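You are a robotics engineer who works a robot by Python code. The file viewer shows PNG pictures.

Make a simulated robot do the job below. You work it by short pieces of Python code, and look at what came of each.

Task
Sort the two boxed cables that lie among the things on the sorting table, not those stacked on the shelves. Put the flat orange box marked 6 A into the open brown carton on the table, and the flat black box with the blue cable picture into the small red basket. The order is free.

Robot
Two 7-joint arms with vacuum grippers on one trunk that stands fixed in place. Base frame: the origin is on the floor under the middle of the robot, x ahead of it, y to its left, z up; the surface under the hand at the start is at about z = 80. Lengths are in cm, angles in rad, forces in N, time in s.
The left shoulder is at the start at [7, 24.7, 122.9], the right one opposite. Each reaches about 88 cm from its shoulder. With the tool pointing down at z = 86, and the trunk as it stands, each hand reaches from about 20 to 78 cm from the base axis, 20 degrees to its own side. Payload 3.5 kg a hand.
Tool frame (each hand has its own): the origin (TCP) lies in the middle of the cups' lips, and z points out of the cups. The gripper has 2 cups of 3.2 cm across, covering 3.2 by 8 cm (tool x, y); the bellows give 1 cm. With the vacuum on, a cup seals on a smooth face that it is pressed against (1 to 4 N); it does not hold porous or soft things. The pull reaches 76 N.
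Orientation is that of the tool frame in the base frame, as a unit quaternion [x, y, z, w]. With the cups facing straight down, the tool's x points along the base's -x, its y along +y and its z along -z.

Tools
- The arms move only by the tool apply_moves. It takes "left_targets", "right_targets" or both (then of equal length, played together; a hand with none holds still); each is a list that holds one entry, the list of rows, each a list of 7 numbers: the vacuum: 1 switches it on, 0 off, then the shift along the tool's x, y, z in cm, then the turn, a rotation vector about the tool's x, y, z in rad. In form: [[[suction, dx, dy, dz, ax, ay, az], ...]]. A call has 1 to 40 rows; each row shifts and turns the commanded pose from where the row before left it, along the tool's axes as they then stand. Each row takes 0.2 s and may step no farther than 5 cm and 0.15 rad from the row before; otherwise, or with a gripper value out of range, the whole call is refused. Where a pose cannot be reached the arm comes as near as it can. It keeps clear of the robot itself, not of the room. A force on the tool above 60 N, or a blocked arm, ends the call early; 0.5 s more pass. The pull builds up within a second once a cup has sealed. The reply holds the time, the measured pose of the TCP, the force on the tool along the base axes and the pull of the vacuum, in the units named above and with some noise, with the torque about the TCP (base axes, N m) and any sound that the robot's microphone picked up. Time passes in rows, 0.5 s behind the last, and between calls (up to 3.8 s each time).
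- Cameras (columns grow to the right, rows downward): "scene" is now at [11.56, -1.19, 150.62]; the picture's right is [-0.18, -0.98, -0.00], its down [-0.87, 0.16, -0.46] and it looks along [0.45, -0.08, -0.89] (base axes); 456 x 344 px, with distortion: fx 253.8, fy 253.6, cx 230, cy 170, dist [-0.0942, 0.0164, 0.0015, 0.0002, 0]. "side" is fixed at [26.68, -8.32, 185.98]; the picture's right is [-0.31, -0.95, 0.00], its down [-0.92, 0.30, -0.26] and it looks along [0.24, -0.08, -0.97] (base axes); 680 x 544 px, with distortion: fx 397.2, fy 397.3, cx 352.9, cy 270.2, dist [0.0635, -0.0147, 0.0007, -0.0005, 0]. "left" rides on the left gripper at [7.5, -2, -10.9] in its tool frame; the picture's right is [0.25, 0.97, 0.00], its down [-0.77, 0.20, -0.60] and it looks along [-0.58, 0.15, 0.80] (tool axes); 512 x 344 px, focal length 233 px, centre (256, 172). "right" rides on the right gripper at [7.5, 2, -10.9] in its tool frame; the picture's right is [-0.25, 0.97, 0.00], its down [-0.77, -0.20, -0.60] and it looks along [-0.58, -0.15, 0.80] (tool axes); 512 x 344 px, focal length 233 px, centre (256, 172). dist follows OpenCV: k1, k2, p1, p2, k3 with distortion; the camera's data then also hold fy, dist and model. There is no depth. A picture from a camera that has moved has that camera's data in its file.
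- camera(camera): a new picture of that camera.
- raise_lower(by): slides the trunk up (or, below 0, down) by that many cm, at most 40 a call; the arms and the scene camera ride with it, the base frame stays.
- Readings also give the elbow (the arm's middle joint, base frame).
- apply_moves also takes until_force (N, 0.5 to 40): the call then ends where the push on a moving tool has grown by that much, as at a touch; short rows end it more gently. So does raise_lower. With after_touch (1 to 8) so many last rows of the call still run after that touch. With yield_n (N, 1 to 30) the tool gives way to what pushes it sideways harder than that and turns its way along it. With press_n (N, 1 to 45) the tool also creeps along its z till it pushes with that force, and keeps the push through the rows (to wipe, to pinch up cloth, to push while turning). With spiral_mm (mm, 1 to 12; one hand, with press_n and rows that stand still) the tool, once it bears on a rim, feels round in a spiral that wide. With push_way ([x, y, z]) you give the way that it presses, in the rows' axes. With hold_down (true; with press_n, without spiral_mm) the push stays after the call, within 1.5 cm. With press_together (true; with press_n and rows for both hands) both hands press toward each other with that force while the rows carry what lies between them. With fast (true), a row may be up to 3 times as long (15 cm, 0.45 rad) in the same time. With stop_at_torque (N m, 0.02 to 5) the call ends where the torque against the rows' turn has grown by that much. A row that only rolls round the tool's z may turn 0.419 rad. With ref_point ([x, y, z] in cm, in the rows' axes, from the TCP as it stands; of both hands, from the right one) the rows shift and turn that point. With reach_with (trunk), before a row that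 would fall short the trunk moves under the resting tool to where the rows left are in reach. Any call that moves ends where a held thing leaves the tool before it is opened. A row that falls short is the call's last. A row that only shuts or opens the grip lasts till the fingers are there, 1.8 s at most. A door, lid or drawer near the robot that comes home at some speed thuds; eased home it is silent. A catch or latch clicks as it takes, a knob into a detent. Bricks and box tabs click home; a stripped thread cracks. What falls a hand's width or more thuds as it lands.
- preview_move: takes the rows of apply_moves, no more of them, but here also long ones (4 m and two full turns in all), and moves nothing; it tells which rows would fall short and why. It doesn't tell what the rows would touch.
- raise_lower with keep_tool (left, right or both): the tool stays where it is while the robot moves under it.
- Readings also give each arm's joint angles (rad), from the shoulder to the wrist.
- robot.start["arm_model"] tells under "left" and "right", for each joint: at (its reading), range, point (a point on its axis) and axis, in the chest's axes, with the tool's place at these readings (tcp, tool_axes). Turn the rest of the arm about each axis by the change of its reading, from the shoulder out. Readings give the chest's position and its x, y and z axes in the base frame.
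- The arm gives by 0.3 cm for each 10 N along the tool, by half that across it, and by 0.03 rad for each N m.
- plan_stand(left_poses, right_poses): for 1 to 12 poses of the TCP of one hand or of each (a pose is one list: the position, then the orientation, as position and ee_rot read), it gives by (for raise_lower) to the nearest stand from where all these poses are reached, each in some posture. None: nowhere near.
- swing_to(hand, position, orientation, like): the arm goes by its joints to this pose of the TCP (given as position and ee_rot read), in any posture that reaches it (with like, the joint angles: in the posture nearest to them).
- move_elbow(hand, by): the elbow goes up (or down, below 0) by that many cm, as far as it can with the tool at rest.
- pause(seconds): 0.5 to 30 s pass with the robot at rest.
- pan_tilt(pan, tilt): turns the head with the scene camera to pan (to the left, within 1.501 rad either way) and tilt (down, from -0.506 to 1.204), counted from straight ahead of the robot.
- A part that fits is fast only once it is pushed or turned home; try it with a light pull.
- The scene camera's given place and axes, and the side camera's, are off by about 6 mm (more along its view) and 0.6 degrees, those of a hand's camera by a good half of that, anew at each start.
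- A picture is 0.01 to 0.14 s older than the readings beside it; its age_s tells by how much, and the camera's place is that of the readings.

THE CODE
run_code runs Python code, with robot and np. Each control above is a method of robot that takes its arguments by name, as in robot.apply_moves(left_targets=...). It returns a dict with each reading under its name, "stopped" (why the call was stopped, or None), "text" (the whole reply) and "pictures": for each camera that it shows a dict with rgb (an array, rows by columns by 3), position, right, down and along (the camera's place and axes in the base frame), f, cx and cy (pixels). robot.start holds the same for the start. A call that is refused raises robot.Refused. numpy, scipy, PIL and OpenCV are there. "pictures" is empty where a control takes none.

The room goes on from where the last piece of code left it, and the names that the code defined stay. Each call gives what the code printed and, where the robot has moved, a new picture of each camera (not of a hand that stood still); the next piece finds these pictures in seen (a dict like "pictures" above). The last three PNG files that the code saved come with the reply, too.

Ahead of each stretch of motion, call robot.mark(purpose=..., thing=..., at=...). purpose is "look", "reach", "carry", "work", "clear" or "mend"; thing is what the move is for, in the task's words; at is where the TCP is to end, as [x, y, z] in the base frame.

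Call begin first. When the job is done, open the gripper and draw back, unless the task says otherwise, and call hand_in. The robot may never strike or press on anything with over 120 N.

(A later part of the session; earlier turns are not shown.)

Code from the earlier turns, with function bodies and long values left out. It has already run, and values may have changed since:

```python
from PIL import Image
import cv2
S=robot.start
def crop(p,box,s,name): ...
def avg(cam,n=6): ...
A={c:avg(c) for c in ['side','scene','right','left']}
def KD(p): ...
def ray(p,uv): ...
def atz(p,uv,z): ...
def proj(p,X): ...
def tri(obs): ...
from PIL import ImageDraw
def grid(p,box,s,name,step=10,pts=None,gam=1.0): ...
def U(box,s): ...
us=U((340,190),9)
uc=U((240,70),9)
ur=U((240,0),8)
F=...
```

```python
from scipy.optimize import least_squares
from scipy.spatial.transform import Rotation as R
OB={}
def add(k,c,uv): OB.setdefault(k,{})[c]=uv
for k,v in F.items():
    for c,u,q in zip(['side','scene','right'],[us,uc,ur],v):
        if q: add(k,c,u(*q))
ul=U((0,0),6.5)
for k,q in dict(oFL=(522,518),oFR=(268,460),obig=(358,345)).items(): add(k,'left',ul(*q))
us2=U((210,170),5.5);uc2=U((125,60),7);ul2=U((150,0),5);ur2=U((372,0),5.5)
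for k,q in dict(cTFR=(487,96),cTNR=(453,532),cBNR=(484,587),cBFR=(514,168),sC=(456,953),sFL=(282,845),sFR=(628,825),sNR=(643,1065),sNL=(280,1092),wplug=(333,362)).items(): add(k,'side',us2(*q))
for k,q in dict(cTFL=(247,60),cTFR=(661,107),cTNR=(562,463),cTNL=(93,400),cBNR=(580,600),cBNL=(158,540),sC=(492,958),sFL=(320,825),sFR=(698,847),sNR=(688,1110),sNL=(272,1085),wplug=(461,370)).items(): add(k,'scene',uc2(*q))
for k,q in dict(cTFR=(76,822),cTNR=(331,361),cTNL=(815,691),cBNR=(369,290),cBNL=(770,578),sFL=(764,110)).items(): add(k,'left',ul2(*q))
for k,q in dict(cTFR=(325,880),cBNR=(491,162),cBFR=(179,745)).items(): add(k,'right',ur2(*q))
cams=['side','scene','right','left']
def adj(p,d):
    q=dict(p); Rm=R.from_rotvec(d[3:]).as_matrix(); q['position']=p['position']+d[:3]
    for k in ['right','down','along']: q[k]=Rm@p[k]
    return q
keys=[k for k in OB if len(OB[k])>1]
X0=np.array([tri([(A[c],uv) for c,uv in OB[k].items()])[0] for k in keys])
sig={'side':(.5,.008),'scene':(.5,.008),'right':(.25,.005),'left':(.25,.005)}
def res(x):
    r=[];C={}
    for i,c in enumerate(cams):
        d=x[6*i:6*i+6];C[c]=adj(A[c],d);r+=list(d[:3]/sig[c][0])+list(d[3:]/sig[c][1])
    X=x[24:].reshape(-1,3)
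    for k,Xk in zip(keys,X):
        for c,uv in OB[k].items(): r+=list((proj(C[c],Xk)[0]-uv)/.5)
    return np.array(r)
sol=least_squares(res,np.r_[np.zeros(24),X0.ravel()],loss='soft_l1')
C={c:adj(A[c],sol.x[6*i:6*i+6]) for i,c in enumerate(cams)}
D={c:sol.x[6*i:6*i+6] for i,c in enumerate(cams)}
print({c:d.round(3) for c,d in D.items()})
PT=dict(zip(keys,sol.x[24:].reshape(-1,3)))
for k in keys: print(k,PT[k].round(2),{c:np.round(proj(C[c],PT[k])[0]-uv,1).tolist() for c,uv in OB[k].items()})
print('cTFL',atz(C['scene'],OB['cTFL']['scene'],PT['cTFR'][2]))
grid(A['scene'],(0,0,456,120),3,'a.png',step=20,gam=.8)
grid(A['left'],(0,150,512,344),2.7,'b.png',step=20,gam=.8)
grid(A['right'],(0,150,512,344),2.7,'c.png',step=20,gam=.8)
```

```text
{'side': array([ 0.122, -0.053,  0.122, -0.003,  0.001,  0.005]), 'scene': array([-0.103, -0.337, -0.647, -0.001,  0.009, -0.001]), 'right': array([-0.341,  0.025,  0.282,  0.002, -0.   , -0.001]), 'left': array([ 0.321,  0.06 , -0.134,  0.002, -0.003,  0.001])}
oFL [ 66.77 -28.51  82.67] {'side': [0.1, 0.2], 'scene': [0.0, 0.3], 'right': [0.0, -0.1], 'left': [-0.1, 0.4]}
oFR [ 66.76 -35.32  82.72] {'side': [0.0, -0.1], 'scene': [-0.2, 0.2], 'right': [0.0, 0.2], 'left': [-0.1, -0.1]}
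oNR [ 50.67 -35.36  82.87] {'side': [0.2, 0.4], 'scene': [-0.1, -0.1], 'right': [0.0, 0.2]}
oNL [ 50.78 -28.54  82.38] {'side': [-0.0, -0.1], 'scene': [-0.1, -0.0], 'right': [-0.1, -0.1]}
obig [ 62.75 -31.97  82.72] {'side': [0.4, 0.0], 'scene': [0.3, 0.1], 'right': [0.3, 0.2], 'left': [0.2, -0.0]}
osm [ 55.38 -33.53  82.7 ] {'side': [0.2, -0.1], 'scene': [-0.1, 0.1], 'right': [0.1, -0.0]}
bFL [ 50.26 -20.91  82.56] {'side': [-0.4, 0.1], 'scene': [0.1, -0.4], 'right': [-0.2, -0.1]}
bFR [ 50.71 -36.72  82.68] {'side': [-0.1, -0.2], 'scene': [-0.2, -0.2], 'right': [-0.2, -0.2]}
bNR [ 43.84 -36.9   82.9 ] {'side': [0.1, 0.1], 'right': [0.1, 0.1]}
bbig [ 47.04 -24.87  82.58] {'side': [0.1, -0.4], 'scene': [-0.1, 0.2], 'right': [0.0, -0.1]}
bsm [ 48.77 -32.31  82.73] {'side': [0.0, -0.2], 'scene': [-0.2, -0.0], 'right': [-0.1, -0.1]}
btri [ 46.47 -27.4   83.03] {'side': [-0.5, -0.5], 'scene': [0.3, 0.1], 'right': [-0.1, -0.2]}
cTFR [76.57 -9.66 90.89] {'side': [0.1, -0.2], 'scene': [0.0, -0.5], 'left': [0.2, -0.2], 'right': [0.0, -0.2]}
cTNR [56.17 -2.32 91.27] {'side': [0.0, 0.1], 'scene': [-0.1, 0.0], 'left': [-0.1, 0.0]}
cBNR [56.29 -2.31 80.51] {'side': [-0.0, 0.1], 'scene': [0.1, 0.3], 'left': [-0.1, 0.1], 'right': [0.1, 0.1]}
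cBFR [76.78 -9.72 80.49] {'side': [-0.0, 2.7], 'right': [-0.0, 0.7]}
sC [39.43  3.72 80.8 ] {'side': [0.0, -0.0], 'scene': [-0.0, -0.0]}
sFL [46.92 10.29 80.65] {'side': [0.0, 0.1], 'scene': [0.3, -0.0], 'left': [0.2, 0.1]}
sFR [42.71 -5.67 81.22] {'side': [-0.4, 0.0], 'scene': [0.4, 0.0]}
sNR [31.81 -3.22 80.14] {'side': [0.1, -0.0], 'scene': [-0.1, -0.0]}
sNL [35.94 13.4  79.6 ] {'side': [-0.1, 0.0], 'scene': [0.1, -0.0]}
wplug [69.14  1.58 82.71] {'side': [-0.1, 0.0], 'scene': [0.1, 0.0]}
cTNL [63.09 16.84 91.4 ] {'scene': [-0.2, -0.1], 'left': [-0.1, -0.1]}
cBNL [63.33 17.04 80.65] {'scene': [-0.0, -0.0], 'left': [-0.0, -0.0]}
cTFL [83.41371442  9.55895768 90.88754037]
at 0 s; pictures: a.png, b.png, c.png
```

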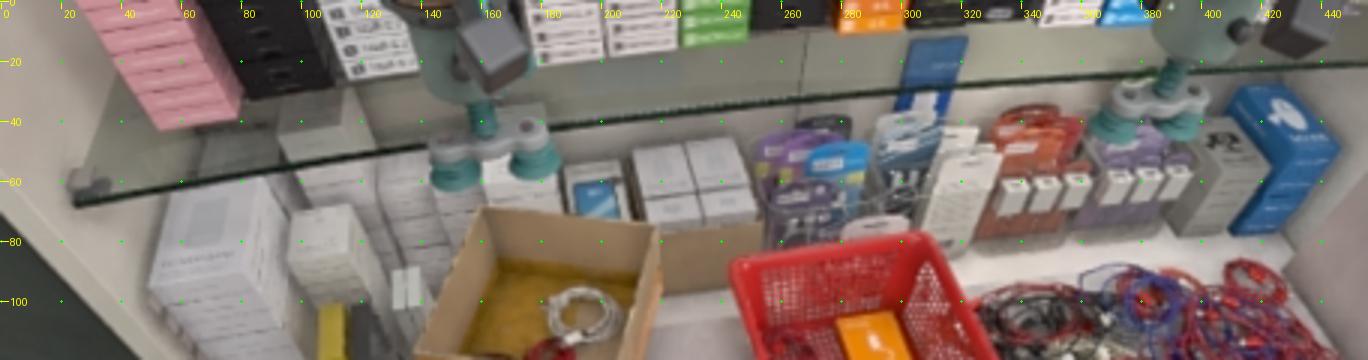

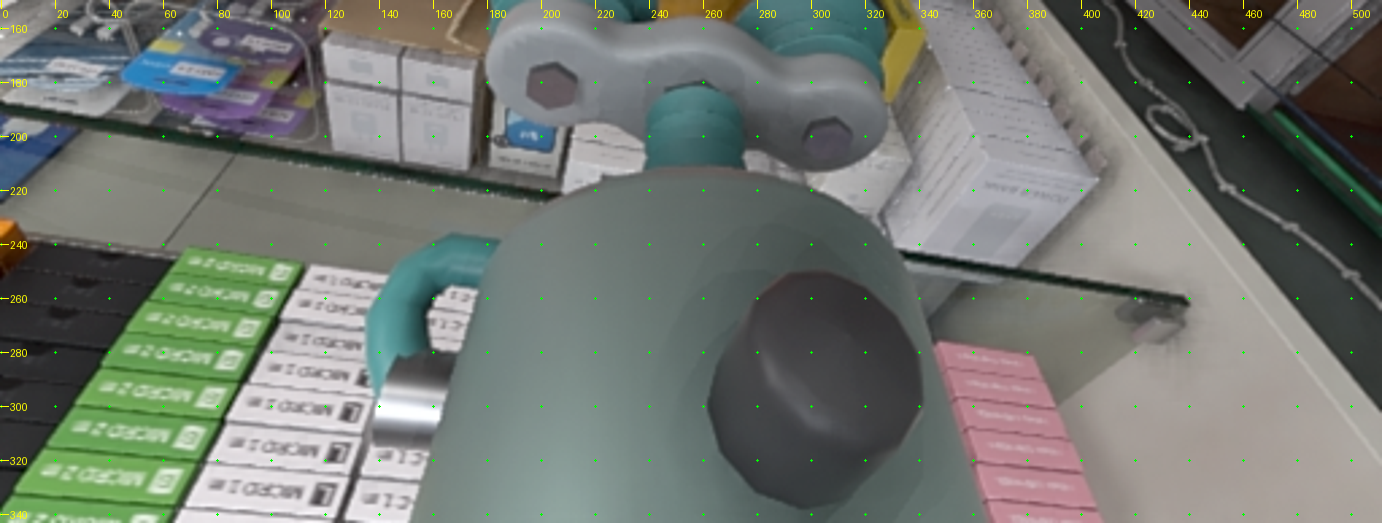

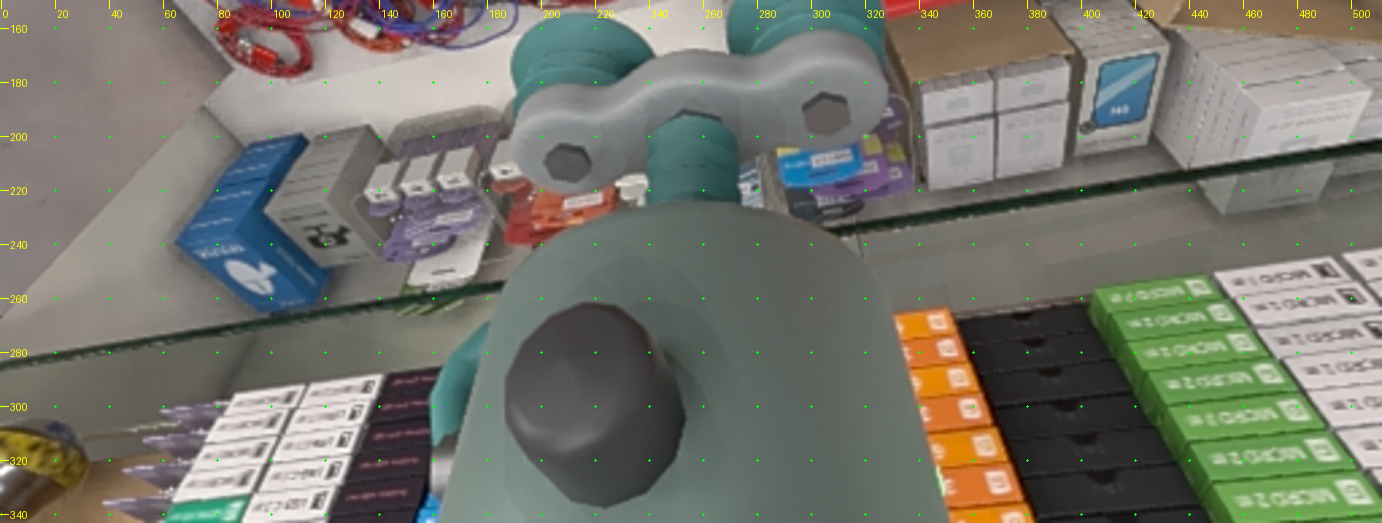

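```python
X,r=tri([(C['side'],(39,231)),(C['scene'],(24.2,68)),(C['left'],(440.2,260.6))]);print('shelf corner',X.round(1),r)
zs=X[2]
for uv in [(250,174.5),(400,131),(650,55.5)]: print('edge side',atz(C['side'],uv,zs).round(1))
for uv in [(200,39.5),(350,25.5)]: print('edge scene',atz(C['scene'],uv,zs).round(1))
for uv in [(10,282),(350,229),(500,205)]: print('edge right',atz(C['right'],uv,zs).round(1))
for z in [130,135,140,145,150]:
    print('upper',z,[atz(C['side'],uv,z).round(1) for uv in [(0,78),(150,42),(300,7)]])
# basket rims
print('big FL',tri([(C['side'],(331.5,204)),(C['scene'],(243.5,87.5)),(C['right'],(397,138)),(C['left'],(129,124))]))
for n,uv in dict(FL=(331.5,204),FR=(411,177),NR=(456,281),NL=(371,311.5)).items(): print(n,atz(C['side'],uv,92).round(1))
for n,(a,b) in dict(FL=((160,750),(200,660)),FR=((692,715),(792,688)),NR=((717,1142),(777,1142)),NL=((150,1182),(105,1102))).items(): print('small rim',n,tri([(C['side'],us2(*a)),(C['scene'],uc2(*b))]))
for uv in [(341,330),(400,313),(500,279.5)]: print('table edge',atz(C['side'],uv,80.4).round(1))
for uv in [(239,192.5),(300,183),(420,163)]: print('table edge sc',atz(C['scene'],uv,80.4).round(1))
for uv in [(233,275),(238,305)]: print('table left',atz(C['side'],uv,80.4).round(1))
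for n,q in dict(FL=(272,767),FR=(762,600),NR=(848,805),NL=(345,985)).items(): print('black',n,atz(C['side'],us(*q),82.7).round(2))
for n,q in dict(a=(268,930),b=(300,900),c=(335,965),d=(315,980)).items(): print('tab',n,atz(C['side'],us(*q),81.5).round(2))
grid(A['side'],(355,255,450,320),12,'a.png',gam=.5)
grid(A['side'],(0,0,680,544),2,'b.png',step=50)
```

```text
shelf corner [ 74.9  44.6 105.2] [array([0.2, 0.7]), array([-0.2,  0.1]), array([-0.9,  0.7])]
edge side [ 7.510e+01 -1.000e-01  1.052e+02]
edge side [ 75.4 -35.7 105.2]
edge side [ 75.7 -98.  105.2]
edge scene [ 75.6  -4.7 105.2]
edge scene [ 75.8 -50.  105.2]
edge right [ 75.  -98.1 105.2]
edge right [ 75.4 -29.9 105.2]
edge right [ 75.4  -8.2 105.2]
upper 130 [array([ 88. ,  30.5, 130. ]), array([ 88.5,   7. , 130. ]), array([ 88.3, -18.7, 130. ])]
upper 135 [array([ 82.5,  27.1, 135. ]), array([ 83. ,   5.6, 135. ]), array([ 82.8, -17.8, 135. ])]
upper 140 [array([ 77.1,  23.6, 140. ]), array([ 77.5,   4.3, 140. ]), array([ 77.3, -16.9, 140. ])]
upper 145 [array([ 71.6,  20.1, 145. ]), array([ 72. ,   2.9, 145. ]), array([ 71.9, -16. , 145. ])]
upper 150 [array([ 66.2,  16.7, 150. ]), array([ 66.5,   1.5, 150. ]), array([ 66.4, -15. , 150. ])]
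big FL (array([ 69.66987995, -16.51489312,  90.4182938 ]), [array([-0.4, -0.5]), array([0. , 0.1]), array([-0.1, -1.6]), array([-0.8,  0.9])])
FL [ 68.8 -16.4  92. ]
FR [ 69.7 -38.4  92. ]
NR [ 40.3 -39.3  92. ]
NL [ 39.4 -17.3  92. ]
small rim FL (array([51.2876524 , 13.23041502, 88.32050243]), [array([-0.7,  0.2]), array([ 0.6, -0.1])])
small rim FR (array([ 45.44742543, -10.02606154,  88.7894053 ]), [array([-0.4, -0. ]), array([0.4, 0. ])])
small rim NR (array([27.36384369, -5.80068794, 89.73922958]), [array([ 0.3, -0. ]), array([-0.3, -0.1])])
small rim NL (array([33.33145714, 17.70105956, 88.18884353]), [array([ 0.2, -0.1]), array([-0.1,  0. ])])
table edge [38.8 -9.3 80.4]
table edge [ 38.3 -25.7  80.4]
table edge [ 38.7 -54.6  80.4]
table edge sc [38.5 -9.2 80.4]
table edge sc [ 38.3 -28.   80.4]
table edge sc [ 37.9 -70.2  80.4]
table left [62.  14.2 80.4]
table left [53.5 14.9 80.4]
black FL [ 50.21 -21.01  82.7 ]
black FR [ 50.65 -36.73  82.7 ]
black NR [ 43.91 -36.94  82.7 ]
black NL [ 43.3  -20.97  82.7 ]
tab a [ 45.77 -19.46  81.5 ]
tab b [ 46.34 -20.66  81.5 ]
tab c [ 44.16 -21.03  81.5 ]
tab d [ 43.91 -20.32  81.5 ]
at 0 s; pictures: a.png, b.png
```

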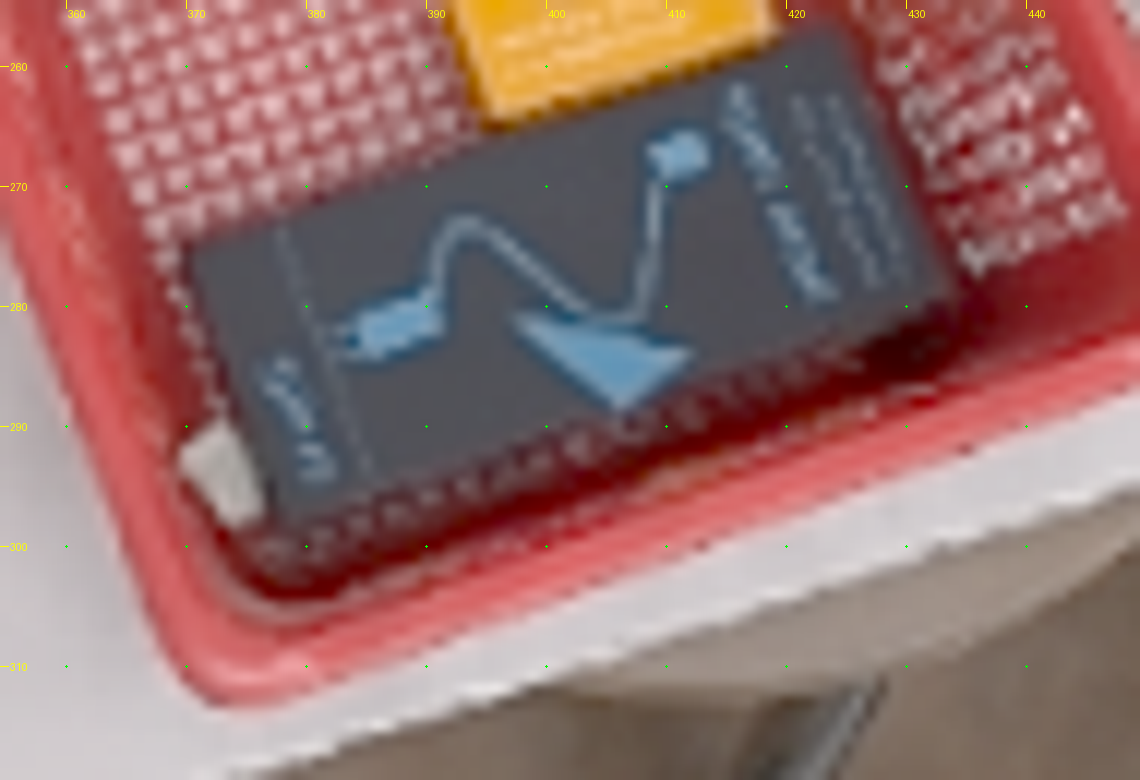

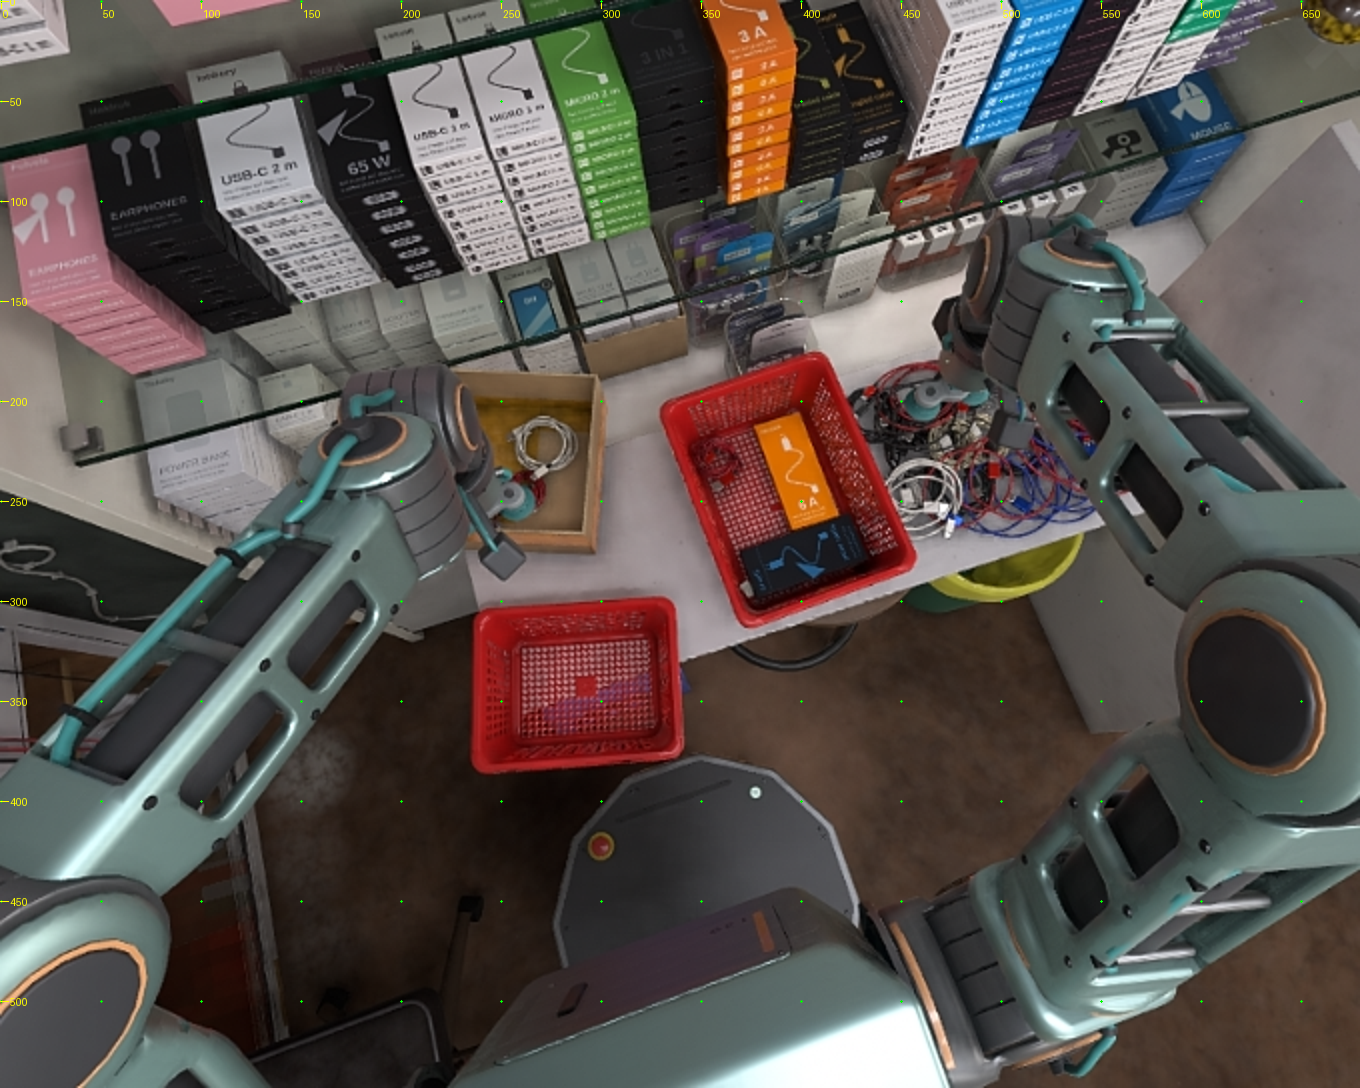

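```python
def ortho(p,z,xr,yr,s=30,gam=.7):
    xs=np.arange(xr[1],xr[0],-1/s);ys=np.arange(yr[1],yr[0],-1/s)
    XX,YY=np.meshgrid(xs,ys,indexing='ij')
    uv=proj(p,np.stack([XX.ravel(),YY.ravel(),np.full(XX.size,z)],1)).reshape(*XX.shape,2).astype(np.float32)
    a=(255*(p['rgb']/255.)**gam).astype(np.uint8)
    im=Image.fromarray(cv2.remap(a,uv[...,0],uv[...,1],cv2.INTER_CUBIC));d=ImageDraw.Draw(im)
    for x in range(int(np.ceil(xr[0]/2))*2,int(xr[1]),2):
        d.text((2,(xr[1]-x)*s-5),str(x),fill=(255,255,0))
        for y in range(int(np.ceil(yr[0]/2))*2,int(yr[1]),2):
            u,v=(yr[1]-y)*s,(xr[1]-x)*s; d.ellipse([u-1,v-1,u+1,v+1],fill=(0,255,0))
    for y in range(int(np.ceil(yr[0]/2))*2,int(yr[1]),2): d.text(((yr[1]-y)*s-5,2),str(y),fill=(255,255,0))
    return im
def hcat(ims,name):
    W=sum(i.width for i in ims);H=max(i.height for i in ims);o=Image.new('RGB',(W,H));x=0
    for i in ims:o.paste(i,(x,0));x+=i.width
    o.save(name)
hcat([ortho(C[c],81.8,(54,86),(-12,19),s=16) for c in ['side','scene','left']],'a.png')
lp=A['left']['position']
grid(A['scene'],(130,0,200,70),10,'b1.png',pts=proj(C['scene'],[lp,S['left_position']]),gam=.7)
grid(A['side'],(215,225,285,295),10,'b2.png',pts=proj(C['side'],[lp,S['left_position']]),gam=.7)
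hcat([Image.open('b1.png'),Image.open('b2.png')],'b.png')
for uv in [(175,186),(200,183),(220,184),(235,205),(243,228)]: print('wrist L',atz(C['side'],uv,138).round(1))
for uv in [(495,110),(520,106),(545,108),(482,140)]: print('wrist R',atz(C['side'],uv,137.6).round(1))
```

```text
wrist L [ 56.8   6.2 138. ]
wrist L [ 56.3   3.1 138. ]
wrist L [ 55.4   0.6 138. ]
wrist L [ 51.9  -0.5 138. ]
wrist L [ 48.5  -0.7 138. ]
wrist R [ 54.9 -38.3 137.6]
wrist R [ 54.4 -41.8 137.6]
wrist R [ 53.  -44.9 137.6]
wrist R [ 51.2 -34.9 137.6]
at 0 s; pictures: b1.png, b2.png, b.png
```

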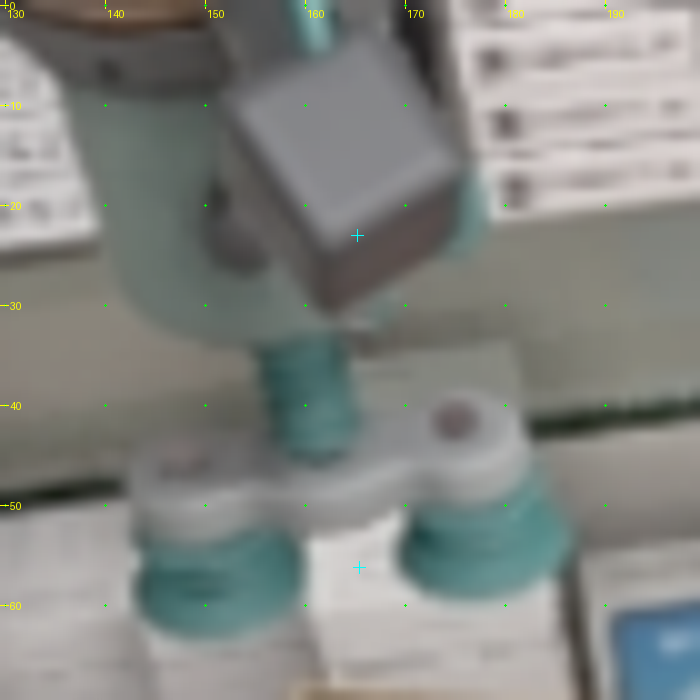

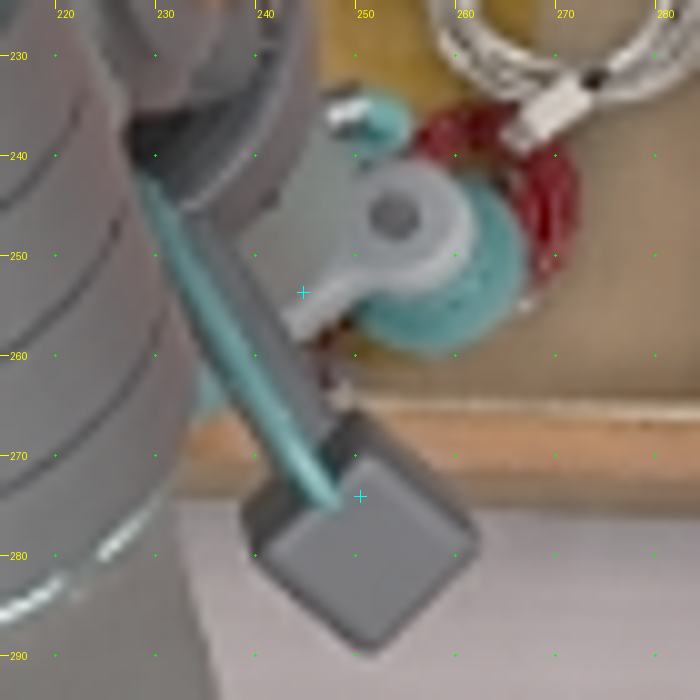

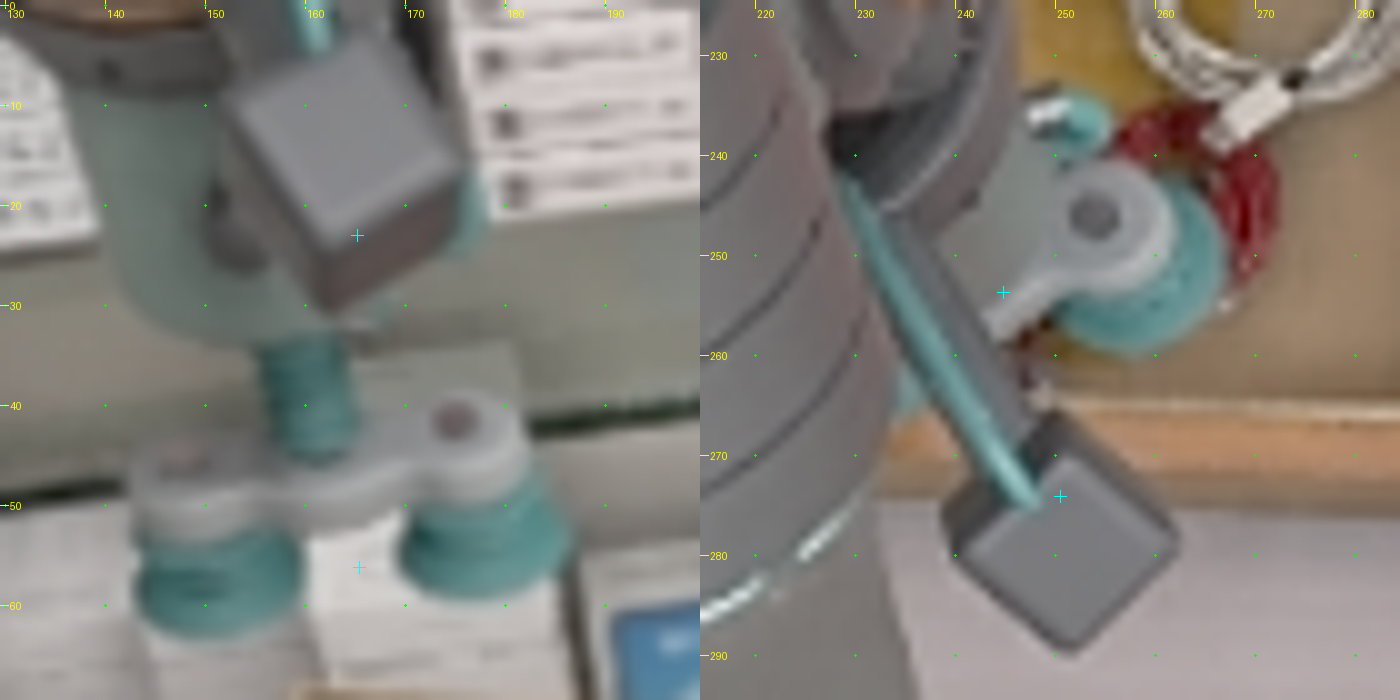

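View /workdir/runs/start0/a.png

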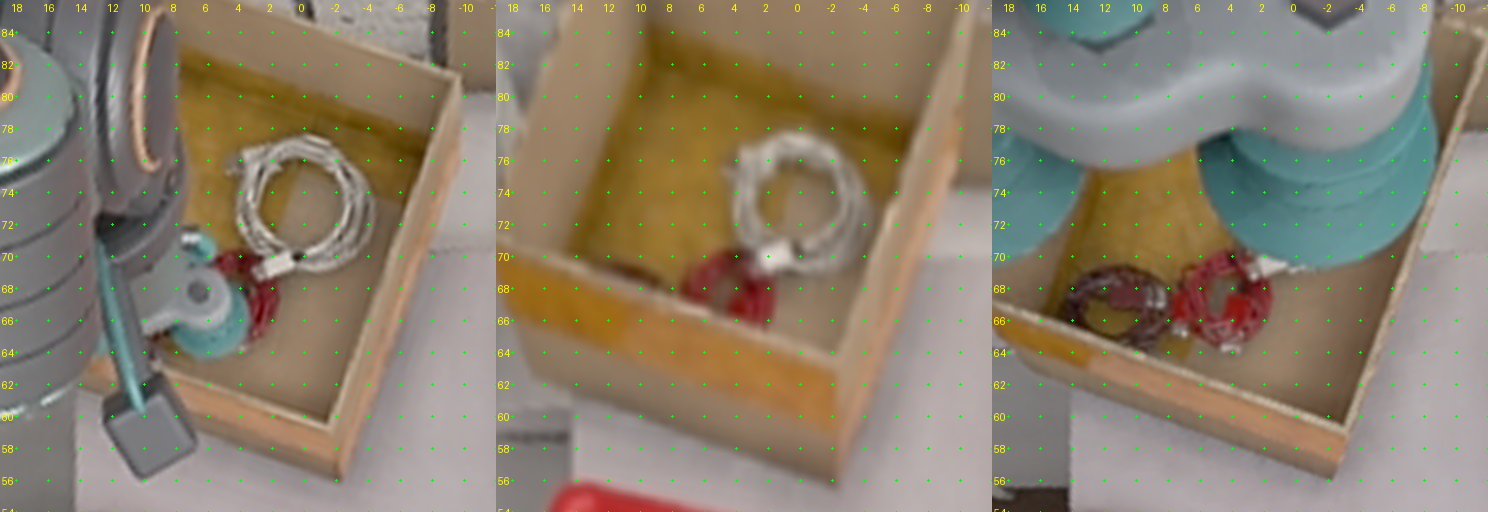

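```python
u1=U((130,0),10);u2=U((215,225),10)
cs={'near':((330,250),(370,652)),'right':((458,165),(478,545)),'left':((228,97),(255,555)),'far':((365,38),(368,457))}
cp={k:tri([(C['scene'],u1(*a)),(C['side'],u2(*b))]) for k,(a,b) in cs.items()}
for k,(X,r) in cp.items(): print(k,(X-np.array(S['left_position'])).round(2),r)
Xn=cp['near'][0]
for t in [1.5,2,2.5,3]:
    Y=Xn+t*A['left']['along'];print(t,(Y-S['left_position']).round(2),(proj(C['scene'],Y)[0]-(130,0)+.5)*10)
def quat(yaw): return (R.from_euler('z',yaw,degrees=True)*R.from_quat([0,1,0,0])).as_quat().round(5).tolist()
poses={'black':[47,-28.9,82.2]+quat(1.8),'basket':[42,3,82.3]+quat(-14.5),'orange':[58.7,-31.9,82.2]+quat(-90),'carton':[65,5,83]+quat(-19.8),'cartonup':[65,5,98]+quat(-19.8),'carton2':[67,0,83]+quat(-110)}
for k,p in poses.items(): print(k,robot.plan_stand(right_poses=[p])['text'])
print(robot.plan_stand(right_poses=list(poses.values()))['text'])
```

```text
near [-10.11  -1.76  12.37] [array([-0.1, -0. ]), array([ 0.1, -0. ])]
right [-9.16 -3.55 12.69] [array([0.6, 0. ]), array([-0.5,  0.1])]
left [-8.67 -0.83 13.66] [array([-0.1, -0. ]), array([ 0.1, -0. ])]
far [-7.79 -2.6  13.7 ] [array([0.3, 0. ]), array([-0.2,  0. ])]
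1.5 [-9.23 -1.53 11.17] [329.11256632 298.26857111]
2 [-8.94 -1.46 10.78] [329.0279832  313.47537278]
2.5 [-8.65 -1.38 10.38] [328.94989246 328.26239305]
3 [-8.35 -1.3   9.98] [328.87787487 342.64655506]
black by: 0.0
basket by: 0.0
orange by: -10.0
carton by: None
cartonup by: None
carton2 by: -20.0
by: None
at 0 s; pictures: scene, side
```

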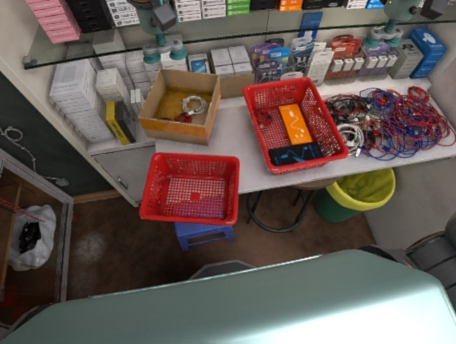

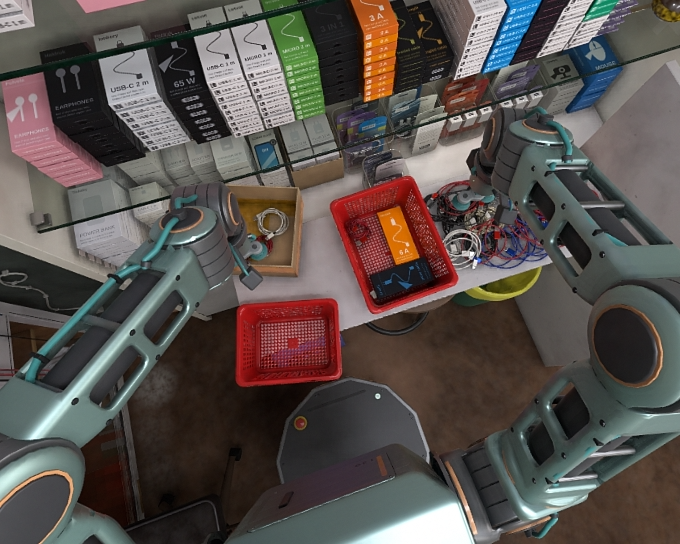

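```python
AM=S['arm_model']
def fk(side,q,cz=122.94):
    m=AM[side];Rm=np.eye(3);t=np.zeros(3);pts=[]
    for i in range(7):
        p=np.array(m['point'][i]);a=np.array(m['axis'][i]);a=a/np.linalg.norm(a)
        pts.append(Rm@p+t)
        Ri=R.from_rotvec(a*(q[i]-m['at'][i])).as_matrix()
        t=Rm@(p-Ri@p)+t;Rm=Rm@Ri
    o=np.array([0.11,-0.03,cz])
    return Rm@np.array(m['tcp'])+t+o,Rm@np.array(m['tool_axes']).T,np.array(pts)+o
def ik(side,pos,qt,cz,q0,w=.02):
    m=AM[side];rg=np.array(m['range']);Rt=R.from_quat(qt)
    def f(q):
        p,Rm,_=fk(side,q,cz);return np.r_[p-pos,30*(R.from_matrix(Rm)*Rt.inv()).as_rotvec(),w*(q-q0)]
    s=least_squares(f,np.clip(q0,rg[:,0]+.031,rg[:,1]-.031),bounds=(rg[:,0]+.03,rg[:,1]-.03))
    return s.x,np.linalg.norm(s.fun[:6])
q0=np.array(AM['right']['at'])
pp=np.array(AM['right']['point']);print(np.linalg.norm(pp[3]-pp[1]),np.linalg.norm(pp[5]-pp[3]))
for cz in [123,113,103,98]:
    for k,p in poses.items():
        q,e=ik('right',np.array(p[:3]),p[3:],cz,q0);print(cz,k,round(e,2),q.round(2),fk('right',q,cz)[2][3].round(0))
for x,y in [(63,3),(64,4),(65,5),(66,0),(66,3),(64,0),(68,-1)]:
    print((x,y),[(yaw,z,robot.plan_stand(right_poses=[[x,y,z]+quat(yaw)]).get('by')) for yaw in [-20,-110,70] for z in [84,96]])
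```

```text
35.86222804009812 33.347107820619165
123 black 0.0 [ 1.98  0.18  0.05  1.88  0.12 -0.09 -0.19] [ 41. -31. 134.]
123 basket 0.0 [ 1.91 -0.37  0.56  1.72  0.42 -0.18  0.71] [ 39. -10. 131.]
123 orange 0.0 [ 1.82  0.34  0.32  1.4   0.43 -0.4   1.15] [ 41. -36. 129.]
123 carton 2.2 [ 1.54 -0.37  0.52  0.63  0.7  -0.73  0.17] [ 40. -10. 119.]
123 cartonup 0.78 [ 1.87 -0.37  0.55  0.79  0.74 -0.93  0.22] [ 39. -10. 130.]
123 carton2 0.31 [ 1.51 -0.37  0.2   0.53  0.37 -0.94  1.98] [ 40. -11. 118.]
113 black 0.0 [ 2.25  0.18  0.04  2.03  0.15 -0.22 -0.18] [ 36. -31. 133.]
113 basket 0.0 [ 2.22 -0.36  0.61  1.87  0.3  -0.32  0.8 ] [ 35. -10. 131.]
113 orange 0.0 [ 2.07  0.34  0.28  1.54  0.47 -0.49  1.17] [ 38. -36. 127.]
113 carton 1.04 [ 1.76 -0.37  0.56  0.74  0.77 -0.85  0.18] [ 40. -10. 116.]
113 cartonup 0.78 [ 2.08 -0.37  0.47  0.87  0.55 -1.12  0.39] [ 37. -10. 127.]
113 carton2 0.0 [ 1.71 -0.34  0.49  0.62  0.79 -0.93  1.64] [ 40. -11. 115.]
103 black 0.0 [ 2.52  0.18  0.03  2.09  0.18 -0.43 -0.18] [ 30. -31. 130.]
103 basket 0.0 [ 2.47 -0.28  0.7   1.92  0.27 -0.52  0.83] [ 30. -13. 128.]
103 orange 0.0 [ 2.29  0.33  0.26  1.6   0.53 -0.65  1.16] [ 35. -36. 123.]
103 carton 0.71 [ 1.98 -0.37  0.52  0.83  0.68 -1.02  0.28] [ 38. -10. 113.]
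103 cartonup 0.0 [ 2.11 -0.37  0.13  0.6  -0.64 -1.45  1.37] [ 37. -11. 117.]
103 carton2 0.0 [ 1.9  -0.33  0.53  0.68  0.89 -1.05  1.59] [ 39. -11. 111.]
98 black 0.0 [ 2.65  0.17  0.03  2.08  0.19 -0.55 -0.19] [ 27. -31. 128.]
98 basket 0.0 [ 2.57 -0.23  0.73  1.92  0.27 -0.63  0.83] [ 28. -14. 126.]
98 orange 0.0 [ 2.38  0.32  0.26  1.59  0.57 -0.74  1.14] [ 33. -35. 121.]
98 carton 0.78 [ 2.08 -0.37  0.47  0.87  0.55 -1.12  0.39] [ 37. -10. 112.]
98 cartonup 0.0 [ 2.18 -0.37  0.24  0.58 -0.27 -1.56  1.06] [ 36. -11. 114.]
98 carton2 0.0 [ 1.97 -0.35  0.49  0.66  0.9  -1.17  1.57] [ 39. -11. 108.]
(63, 3) [(-20, 84, 0.0), (-20, 96, None), (-110, 84, -10.0), (-110, 96, 0.0), (70, 84, -10.0), (70, 96, None)]
(64, 4) [(-20, 84, None), (-20, 96, None), (-110, 84, -20.0), (-110, 96, 0.0), (70, 84, None), (70, 96, None)]
(65, 5) [(-20, 84, None), (-20, 96, None), (-110, 84, -20.0), (-110, 96, 0.0), (70, 84, None), (70, 96, None)]
(66, 0) [(-20, 84, -20.0), (-20, 96, 0.0), (-110, 84, -20.0), (-110, 96, 0.0), (70, 84, -20.0), (70, 96, 0.0)]
(66, 3) [(-20, 84, None), (-20, 96, None), (-110, 84, -20.0), (-110, 96, 0.0), (70, 84, None), (70, 96, None)]
(64, 0) [(-20, 84, 0.0), (-20, 96, 10.0), (-110, 84, -10.0), (-110, 96, 0.0), (70, 84, -10.0), (70, 96, 10.0)]
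(68, -1) [(-20, 84, -20.0), (-20, 96, -10.0), (-110, 84, -20.0), (-110, 96, -10.0), (70, 84, -20.0), (70, 96, -10.0)]
at 0 s; pictures: scene, side
```

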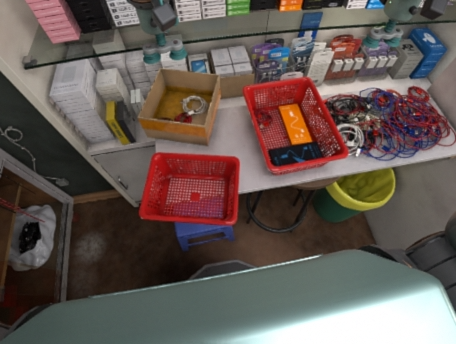

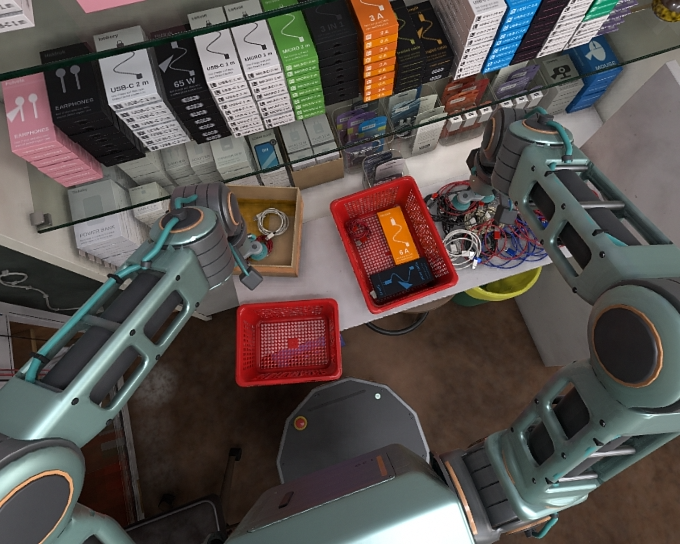

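```python
hcat([ortho(C[c],80.8,(26,54),(-12,19),s=22) for c in ['side','scene']],'a.png')
from scipy.spatial.transform import Slerp
def rot(yaw,tilt=None):
    r=R.from_quat(quat(yaw))
    return r if tilt is None else R.from_rotvec(tilt)*r
def torows(p0,r0,ps,rs,vac):
    rows=[];p=np.array(p0,float);r=r0
    for i,(pn,rn) in enumerate(zip(ps,rs)):
        v=vac[i] if hasattr(vac,'__len__') else vac
        rows.append([float(v)]+r.inv().apply(np.array(pn,float)-p).tolist()+(r.inv()*rn).as_rotvec().tolist());p=np.array(pn,float);r=rn
    return rows
av=np.array([.941,-.339,0]);bv=np.array([.339,.941,0]);cNR=np.array([56.2,-2.3,0])
cpos=cNR+9.6*av+5.2*bv
print(cpos)
tl=-np.radians(7)*bv
way=[([47,-28.9,95],rot(1.8)),([47,-28.9,82.2],rot(1.8)),([47,-28.9,96],rot(1.8)),([41.8,3.1,95],rot(-14.5)),([41.8,3.1,82.3],rot(-14.5)),([41.8,3.1,95],rot(-14.5)),
([58.7,-31.9,95],rot(-90)),([58.7,-31.9,82.2],rot(-90)),([58.7,-31.9,96],rot(-90)),([cpos[0],cpos[1],97],rot(-109.8,tl)),([cpos[0],cpos[1],83],rot(-109.8,tl)),([cpos[0],cpos[1],97],rot(-109.8,tl))]
rr=torows(S['right_position'],R.from_quat(S['right_ee_rot']),[w[0] for w in way],[w[1] for w in way],0)
lr=torows(S['left_position'],R.from_quat(S['left_ee_rot']),[[46,30,116]]*len(way),[rot(0)]*len(way),0)
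print(robot.preview_move(left_targets=[lr],right_targets=[rr])['text'])
print(robot.plan_stand(right_poses=[list(map(float,w[0]))+w[1].as_quat().tolist() for w in way])['text'])
print(rot(-109.8,tl).as_matrix().round(2))
```

```text
[66.9964 -0.6612  0.    ]
every row is in reach
by: None
[[ 0.34  0.93  0.11]
 [ 0.94 -0.34 -0.04]
 [-0.    0.12 -0.99]]
at 0 s; pictures: scene, side, a.png
```

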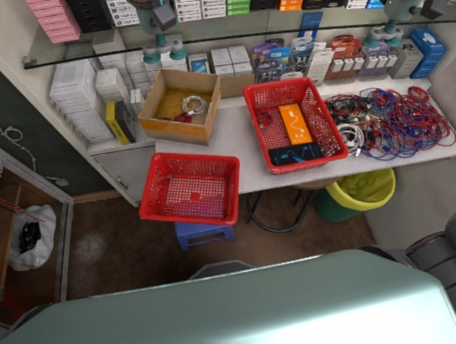

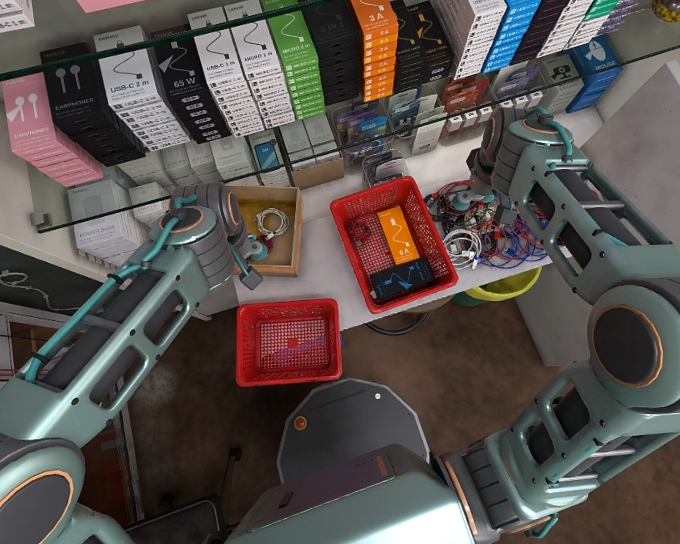

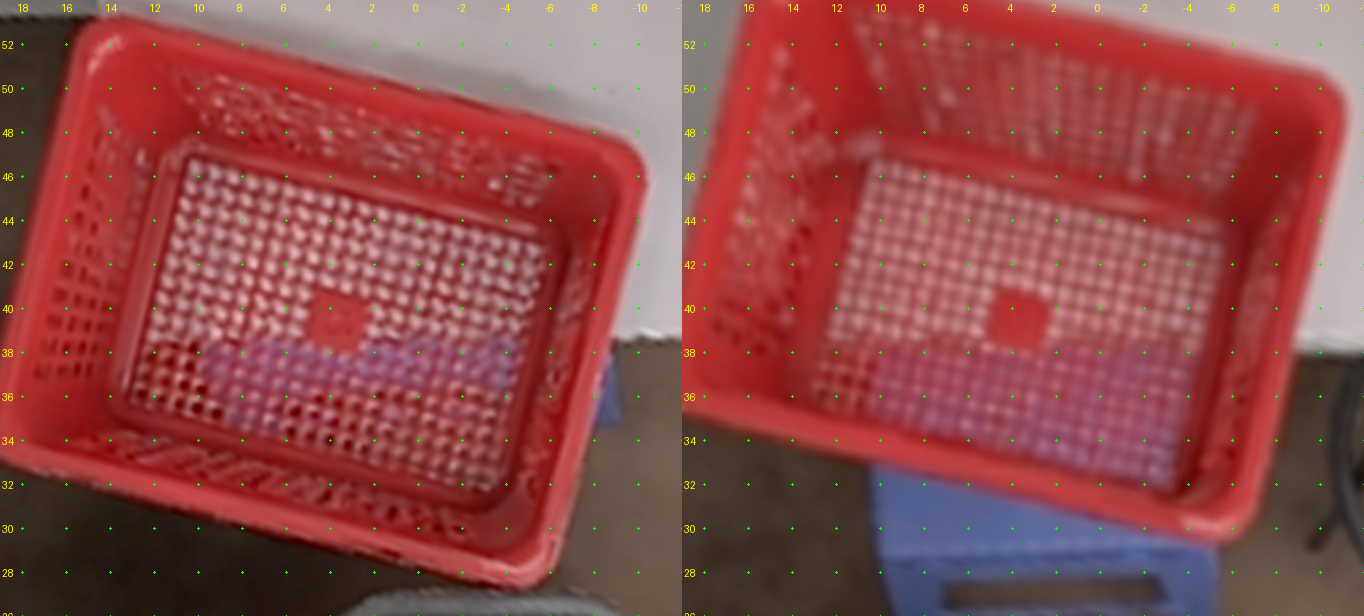

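View /workdir/runs/start0/a.png

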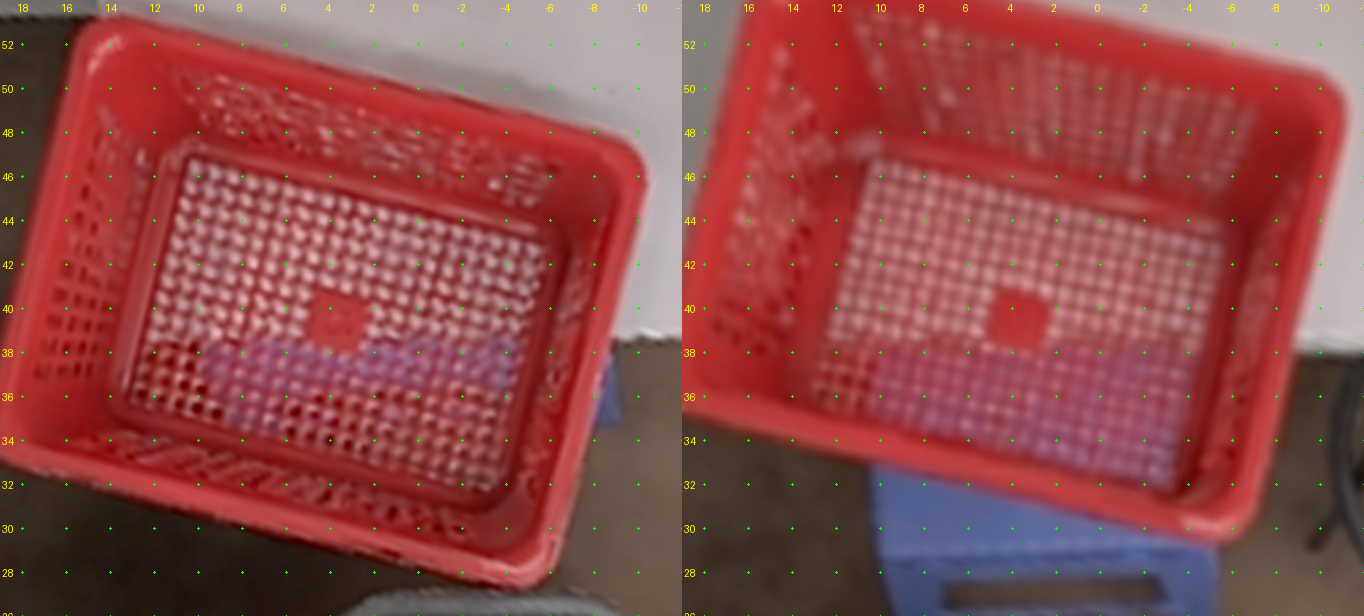

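```python
from math import comb
last=dict(S)
def cur(side): return np.array(last[side+'_position'],float),R.from_quat(last[side+'_ee_rot'])
def ease(n):
    t=(np.arange(n)+.5)/n; v=np.minimum(1,np.minimum(t,1-t)/.3+.15); return np.cumsum(v)/v.sum()
def curve(pts,rad=5):
    pts=[np.array(p,float) for p in pts];out=[pts[0]]
    for i in range(1,len(pts)-1):
        a,b,c=pts[i-1:i+2];la,lc=np.linalg.norm(a-b),np.linalg.norm(c-b)
        r=rad[i-1] if hasattr(rad,'__len__') else rad
        s=b+(a-b)/la*min(r,la*(1 if i==1 else .5));e=b+(c-b)/lc*min(r,lc*(1 if i==len(pts)-2 else .5))
        out+=[(1-t)**2*s+2*t*(1-t)*b+t*t*e for t in np.linspace(0,1,20)]
    out.append(pts[-1]);out=np.array(out)
    L=np.r_[0,np.cumsum(np.linalg.norm(np.diff(out,axis=0),axis=1)+1e-9)];return out,L
def plan(side,pts,r1,vac,rad=5,vmax=4.,turn=(0,1),n=None):
    p0,r0=cur(side);out,L=curve([p0]+list(pts),rad);sl=Slerp([0,1],R.concatenate([r0,r1]))
    for m in ([n] if n else range(2,41)):
        s=ease(m);ps=np.stack([np.interp(s*L[-1],L,out[:,k]) for k in range(3)],1)
        rs=sl(np.clip((s-turn[0])/(turn[1]-turn[0]),0,1))
        rows=torows(p0,r0,ps,[rs[i] for i in range(m)],vac);a=np.array(rows)
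        if np.linalg.norm(a[:,1:4],axis=1).max()<=vmax and np.linalg.norm(a[:,4:],axis=1).max()<=.14: break
    return rows,ps
def go(**k):
    global last
    last=robot.apply_moves(**k);print(last['text']);return last
tgt=[47.0,-28.9,90]
rr,ps=plan('right',[[47,-28.9,100],tgt],rot(1.8),0,rad=8,turn=(0,.8))
lr,_=plan('left',[[45,28,118.9]],rot(0),0,n=len(rr))
print(len(rr),robot.preview_move(left_targets=[lr],right_targets=[rr])['text'])
robot.mark(purpose='reach',thing='flat black box with the blue cable picture',at=[47.0,-28.9,82.5])
go(left_targets=[lr],right_targets=[rr]);
```

```text
10 every row is in reach
clock: 2.5
left_position: [45.13, 27.9, 118.89]
left_ee_rot: [0.0, 1.0, -0.001, 0.0]
left_contact_force: [1.1, -0.4, 0.1]
left_moment: [-0.01, 0.0, -0.02]
left_pull: 0.0
left_joint angles: [2.899, 0.291, 0.22, 2.047, 0.508, -0.843, -0.241]
left_elbow: [18.02, 34.26, 155.96]
right_position: [46.99, -28.8, 90.16]
right_ee_rot: [-0.014, 1.0, -0.001, 0.002]
right_contact_force: [0.3, -1.1, 0.9]
right_moment: [0.01, 0.03, 0.0]
right_pull: 0.0
right_joint angles: [2.201, 0.187, 0.049, 2.007, 0.155, -0.183, -0.178]
right_elbow: [37.5, -31.35, 140.97]
left joints allow a turn about the tool's z of: [2.967, -3.316]
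right joints allow a turn about the tool's z of: [3.316, -2.967]
trunk travel left (down, up): [-72.5, 11.5]
chest position: [0.12, -0.0, 122.94]
chest axes: [[1.0, -0.0001, -0.0002], [0.0001, 1.0, -0.0001], [0.0002, 0.0001, 1.0]]
head pan, tilt: [-0.176, 1.091]
at 2 s; pictures: scene, right, left, side
```

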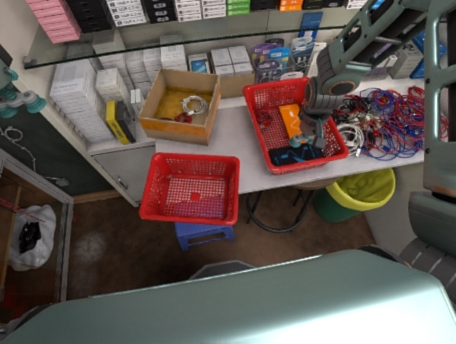

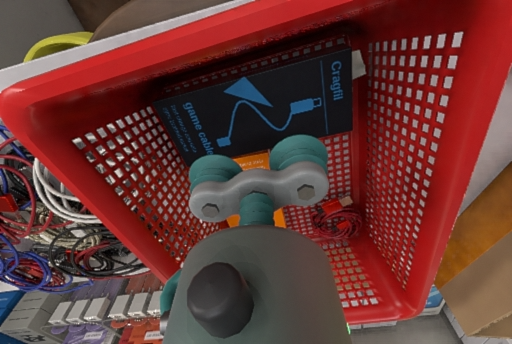

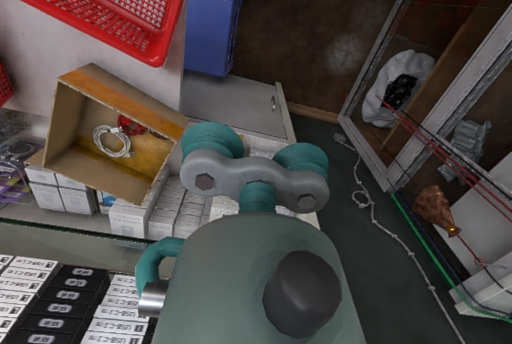

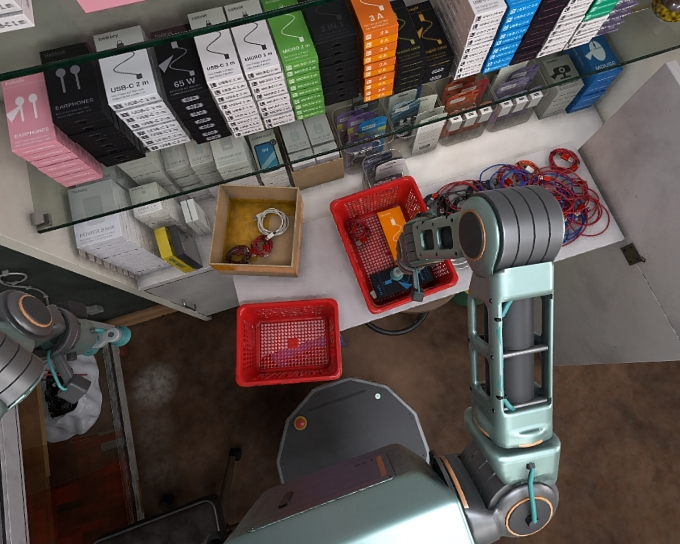

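```python
B={c:avg(c,4) for c in ['right','left','side']}
Br=adj(B['right'],D['right']);Bl=adj(B['left'],D['left']);Bs=adj(B['side'],D['side'])
pts=[PT[k] for k in ['bFL','bFR','bNR','bbig','bsm','btri','oNL','oFL']]
grid(B['right'],(130,20,390,200),5,'a.png',pts=proj(Br,pts),gam=.6)
ortho(Br,82.7,(40,56),(-41,-16),s=45,gam=.6).save('b.png')
hcat([ortho(p,81.8,(54,86),(-12,19),s=22) for p in [Bs,Bl]],'c.png')
```

```text
at 2 s; pictures: a.png, b.png, c.png
```

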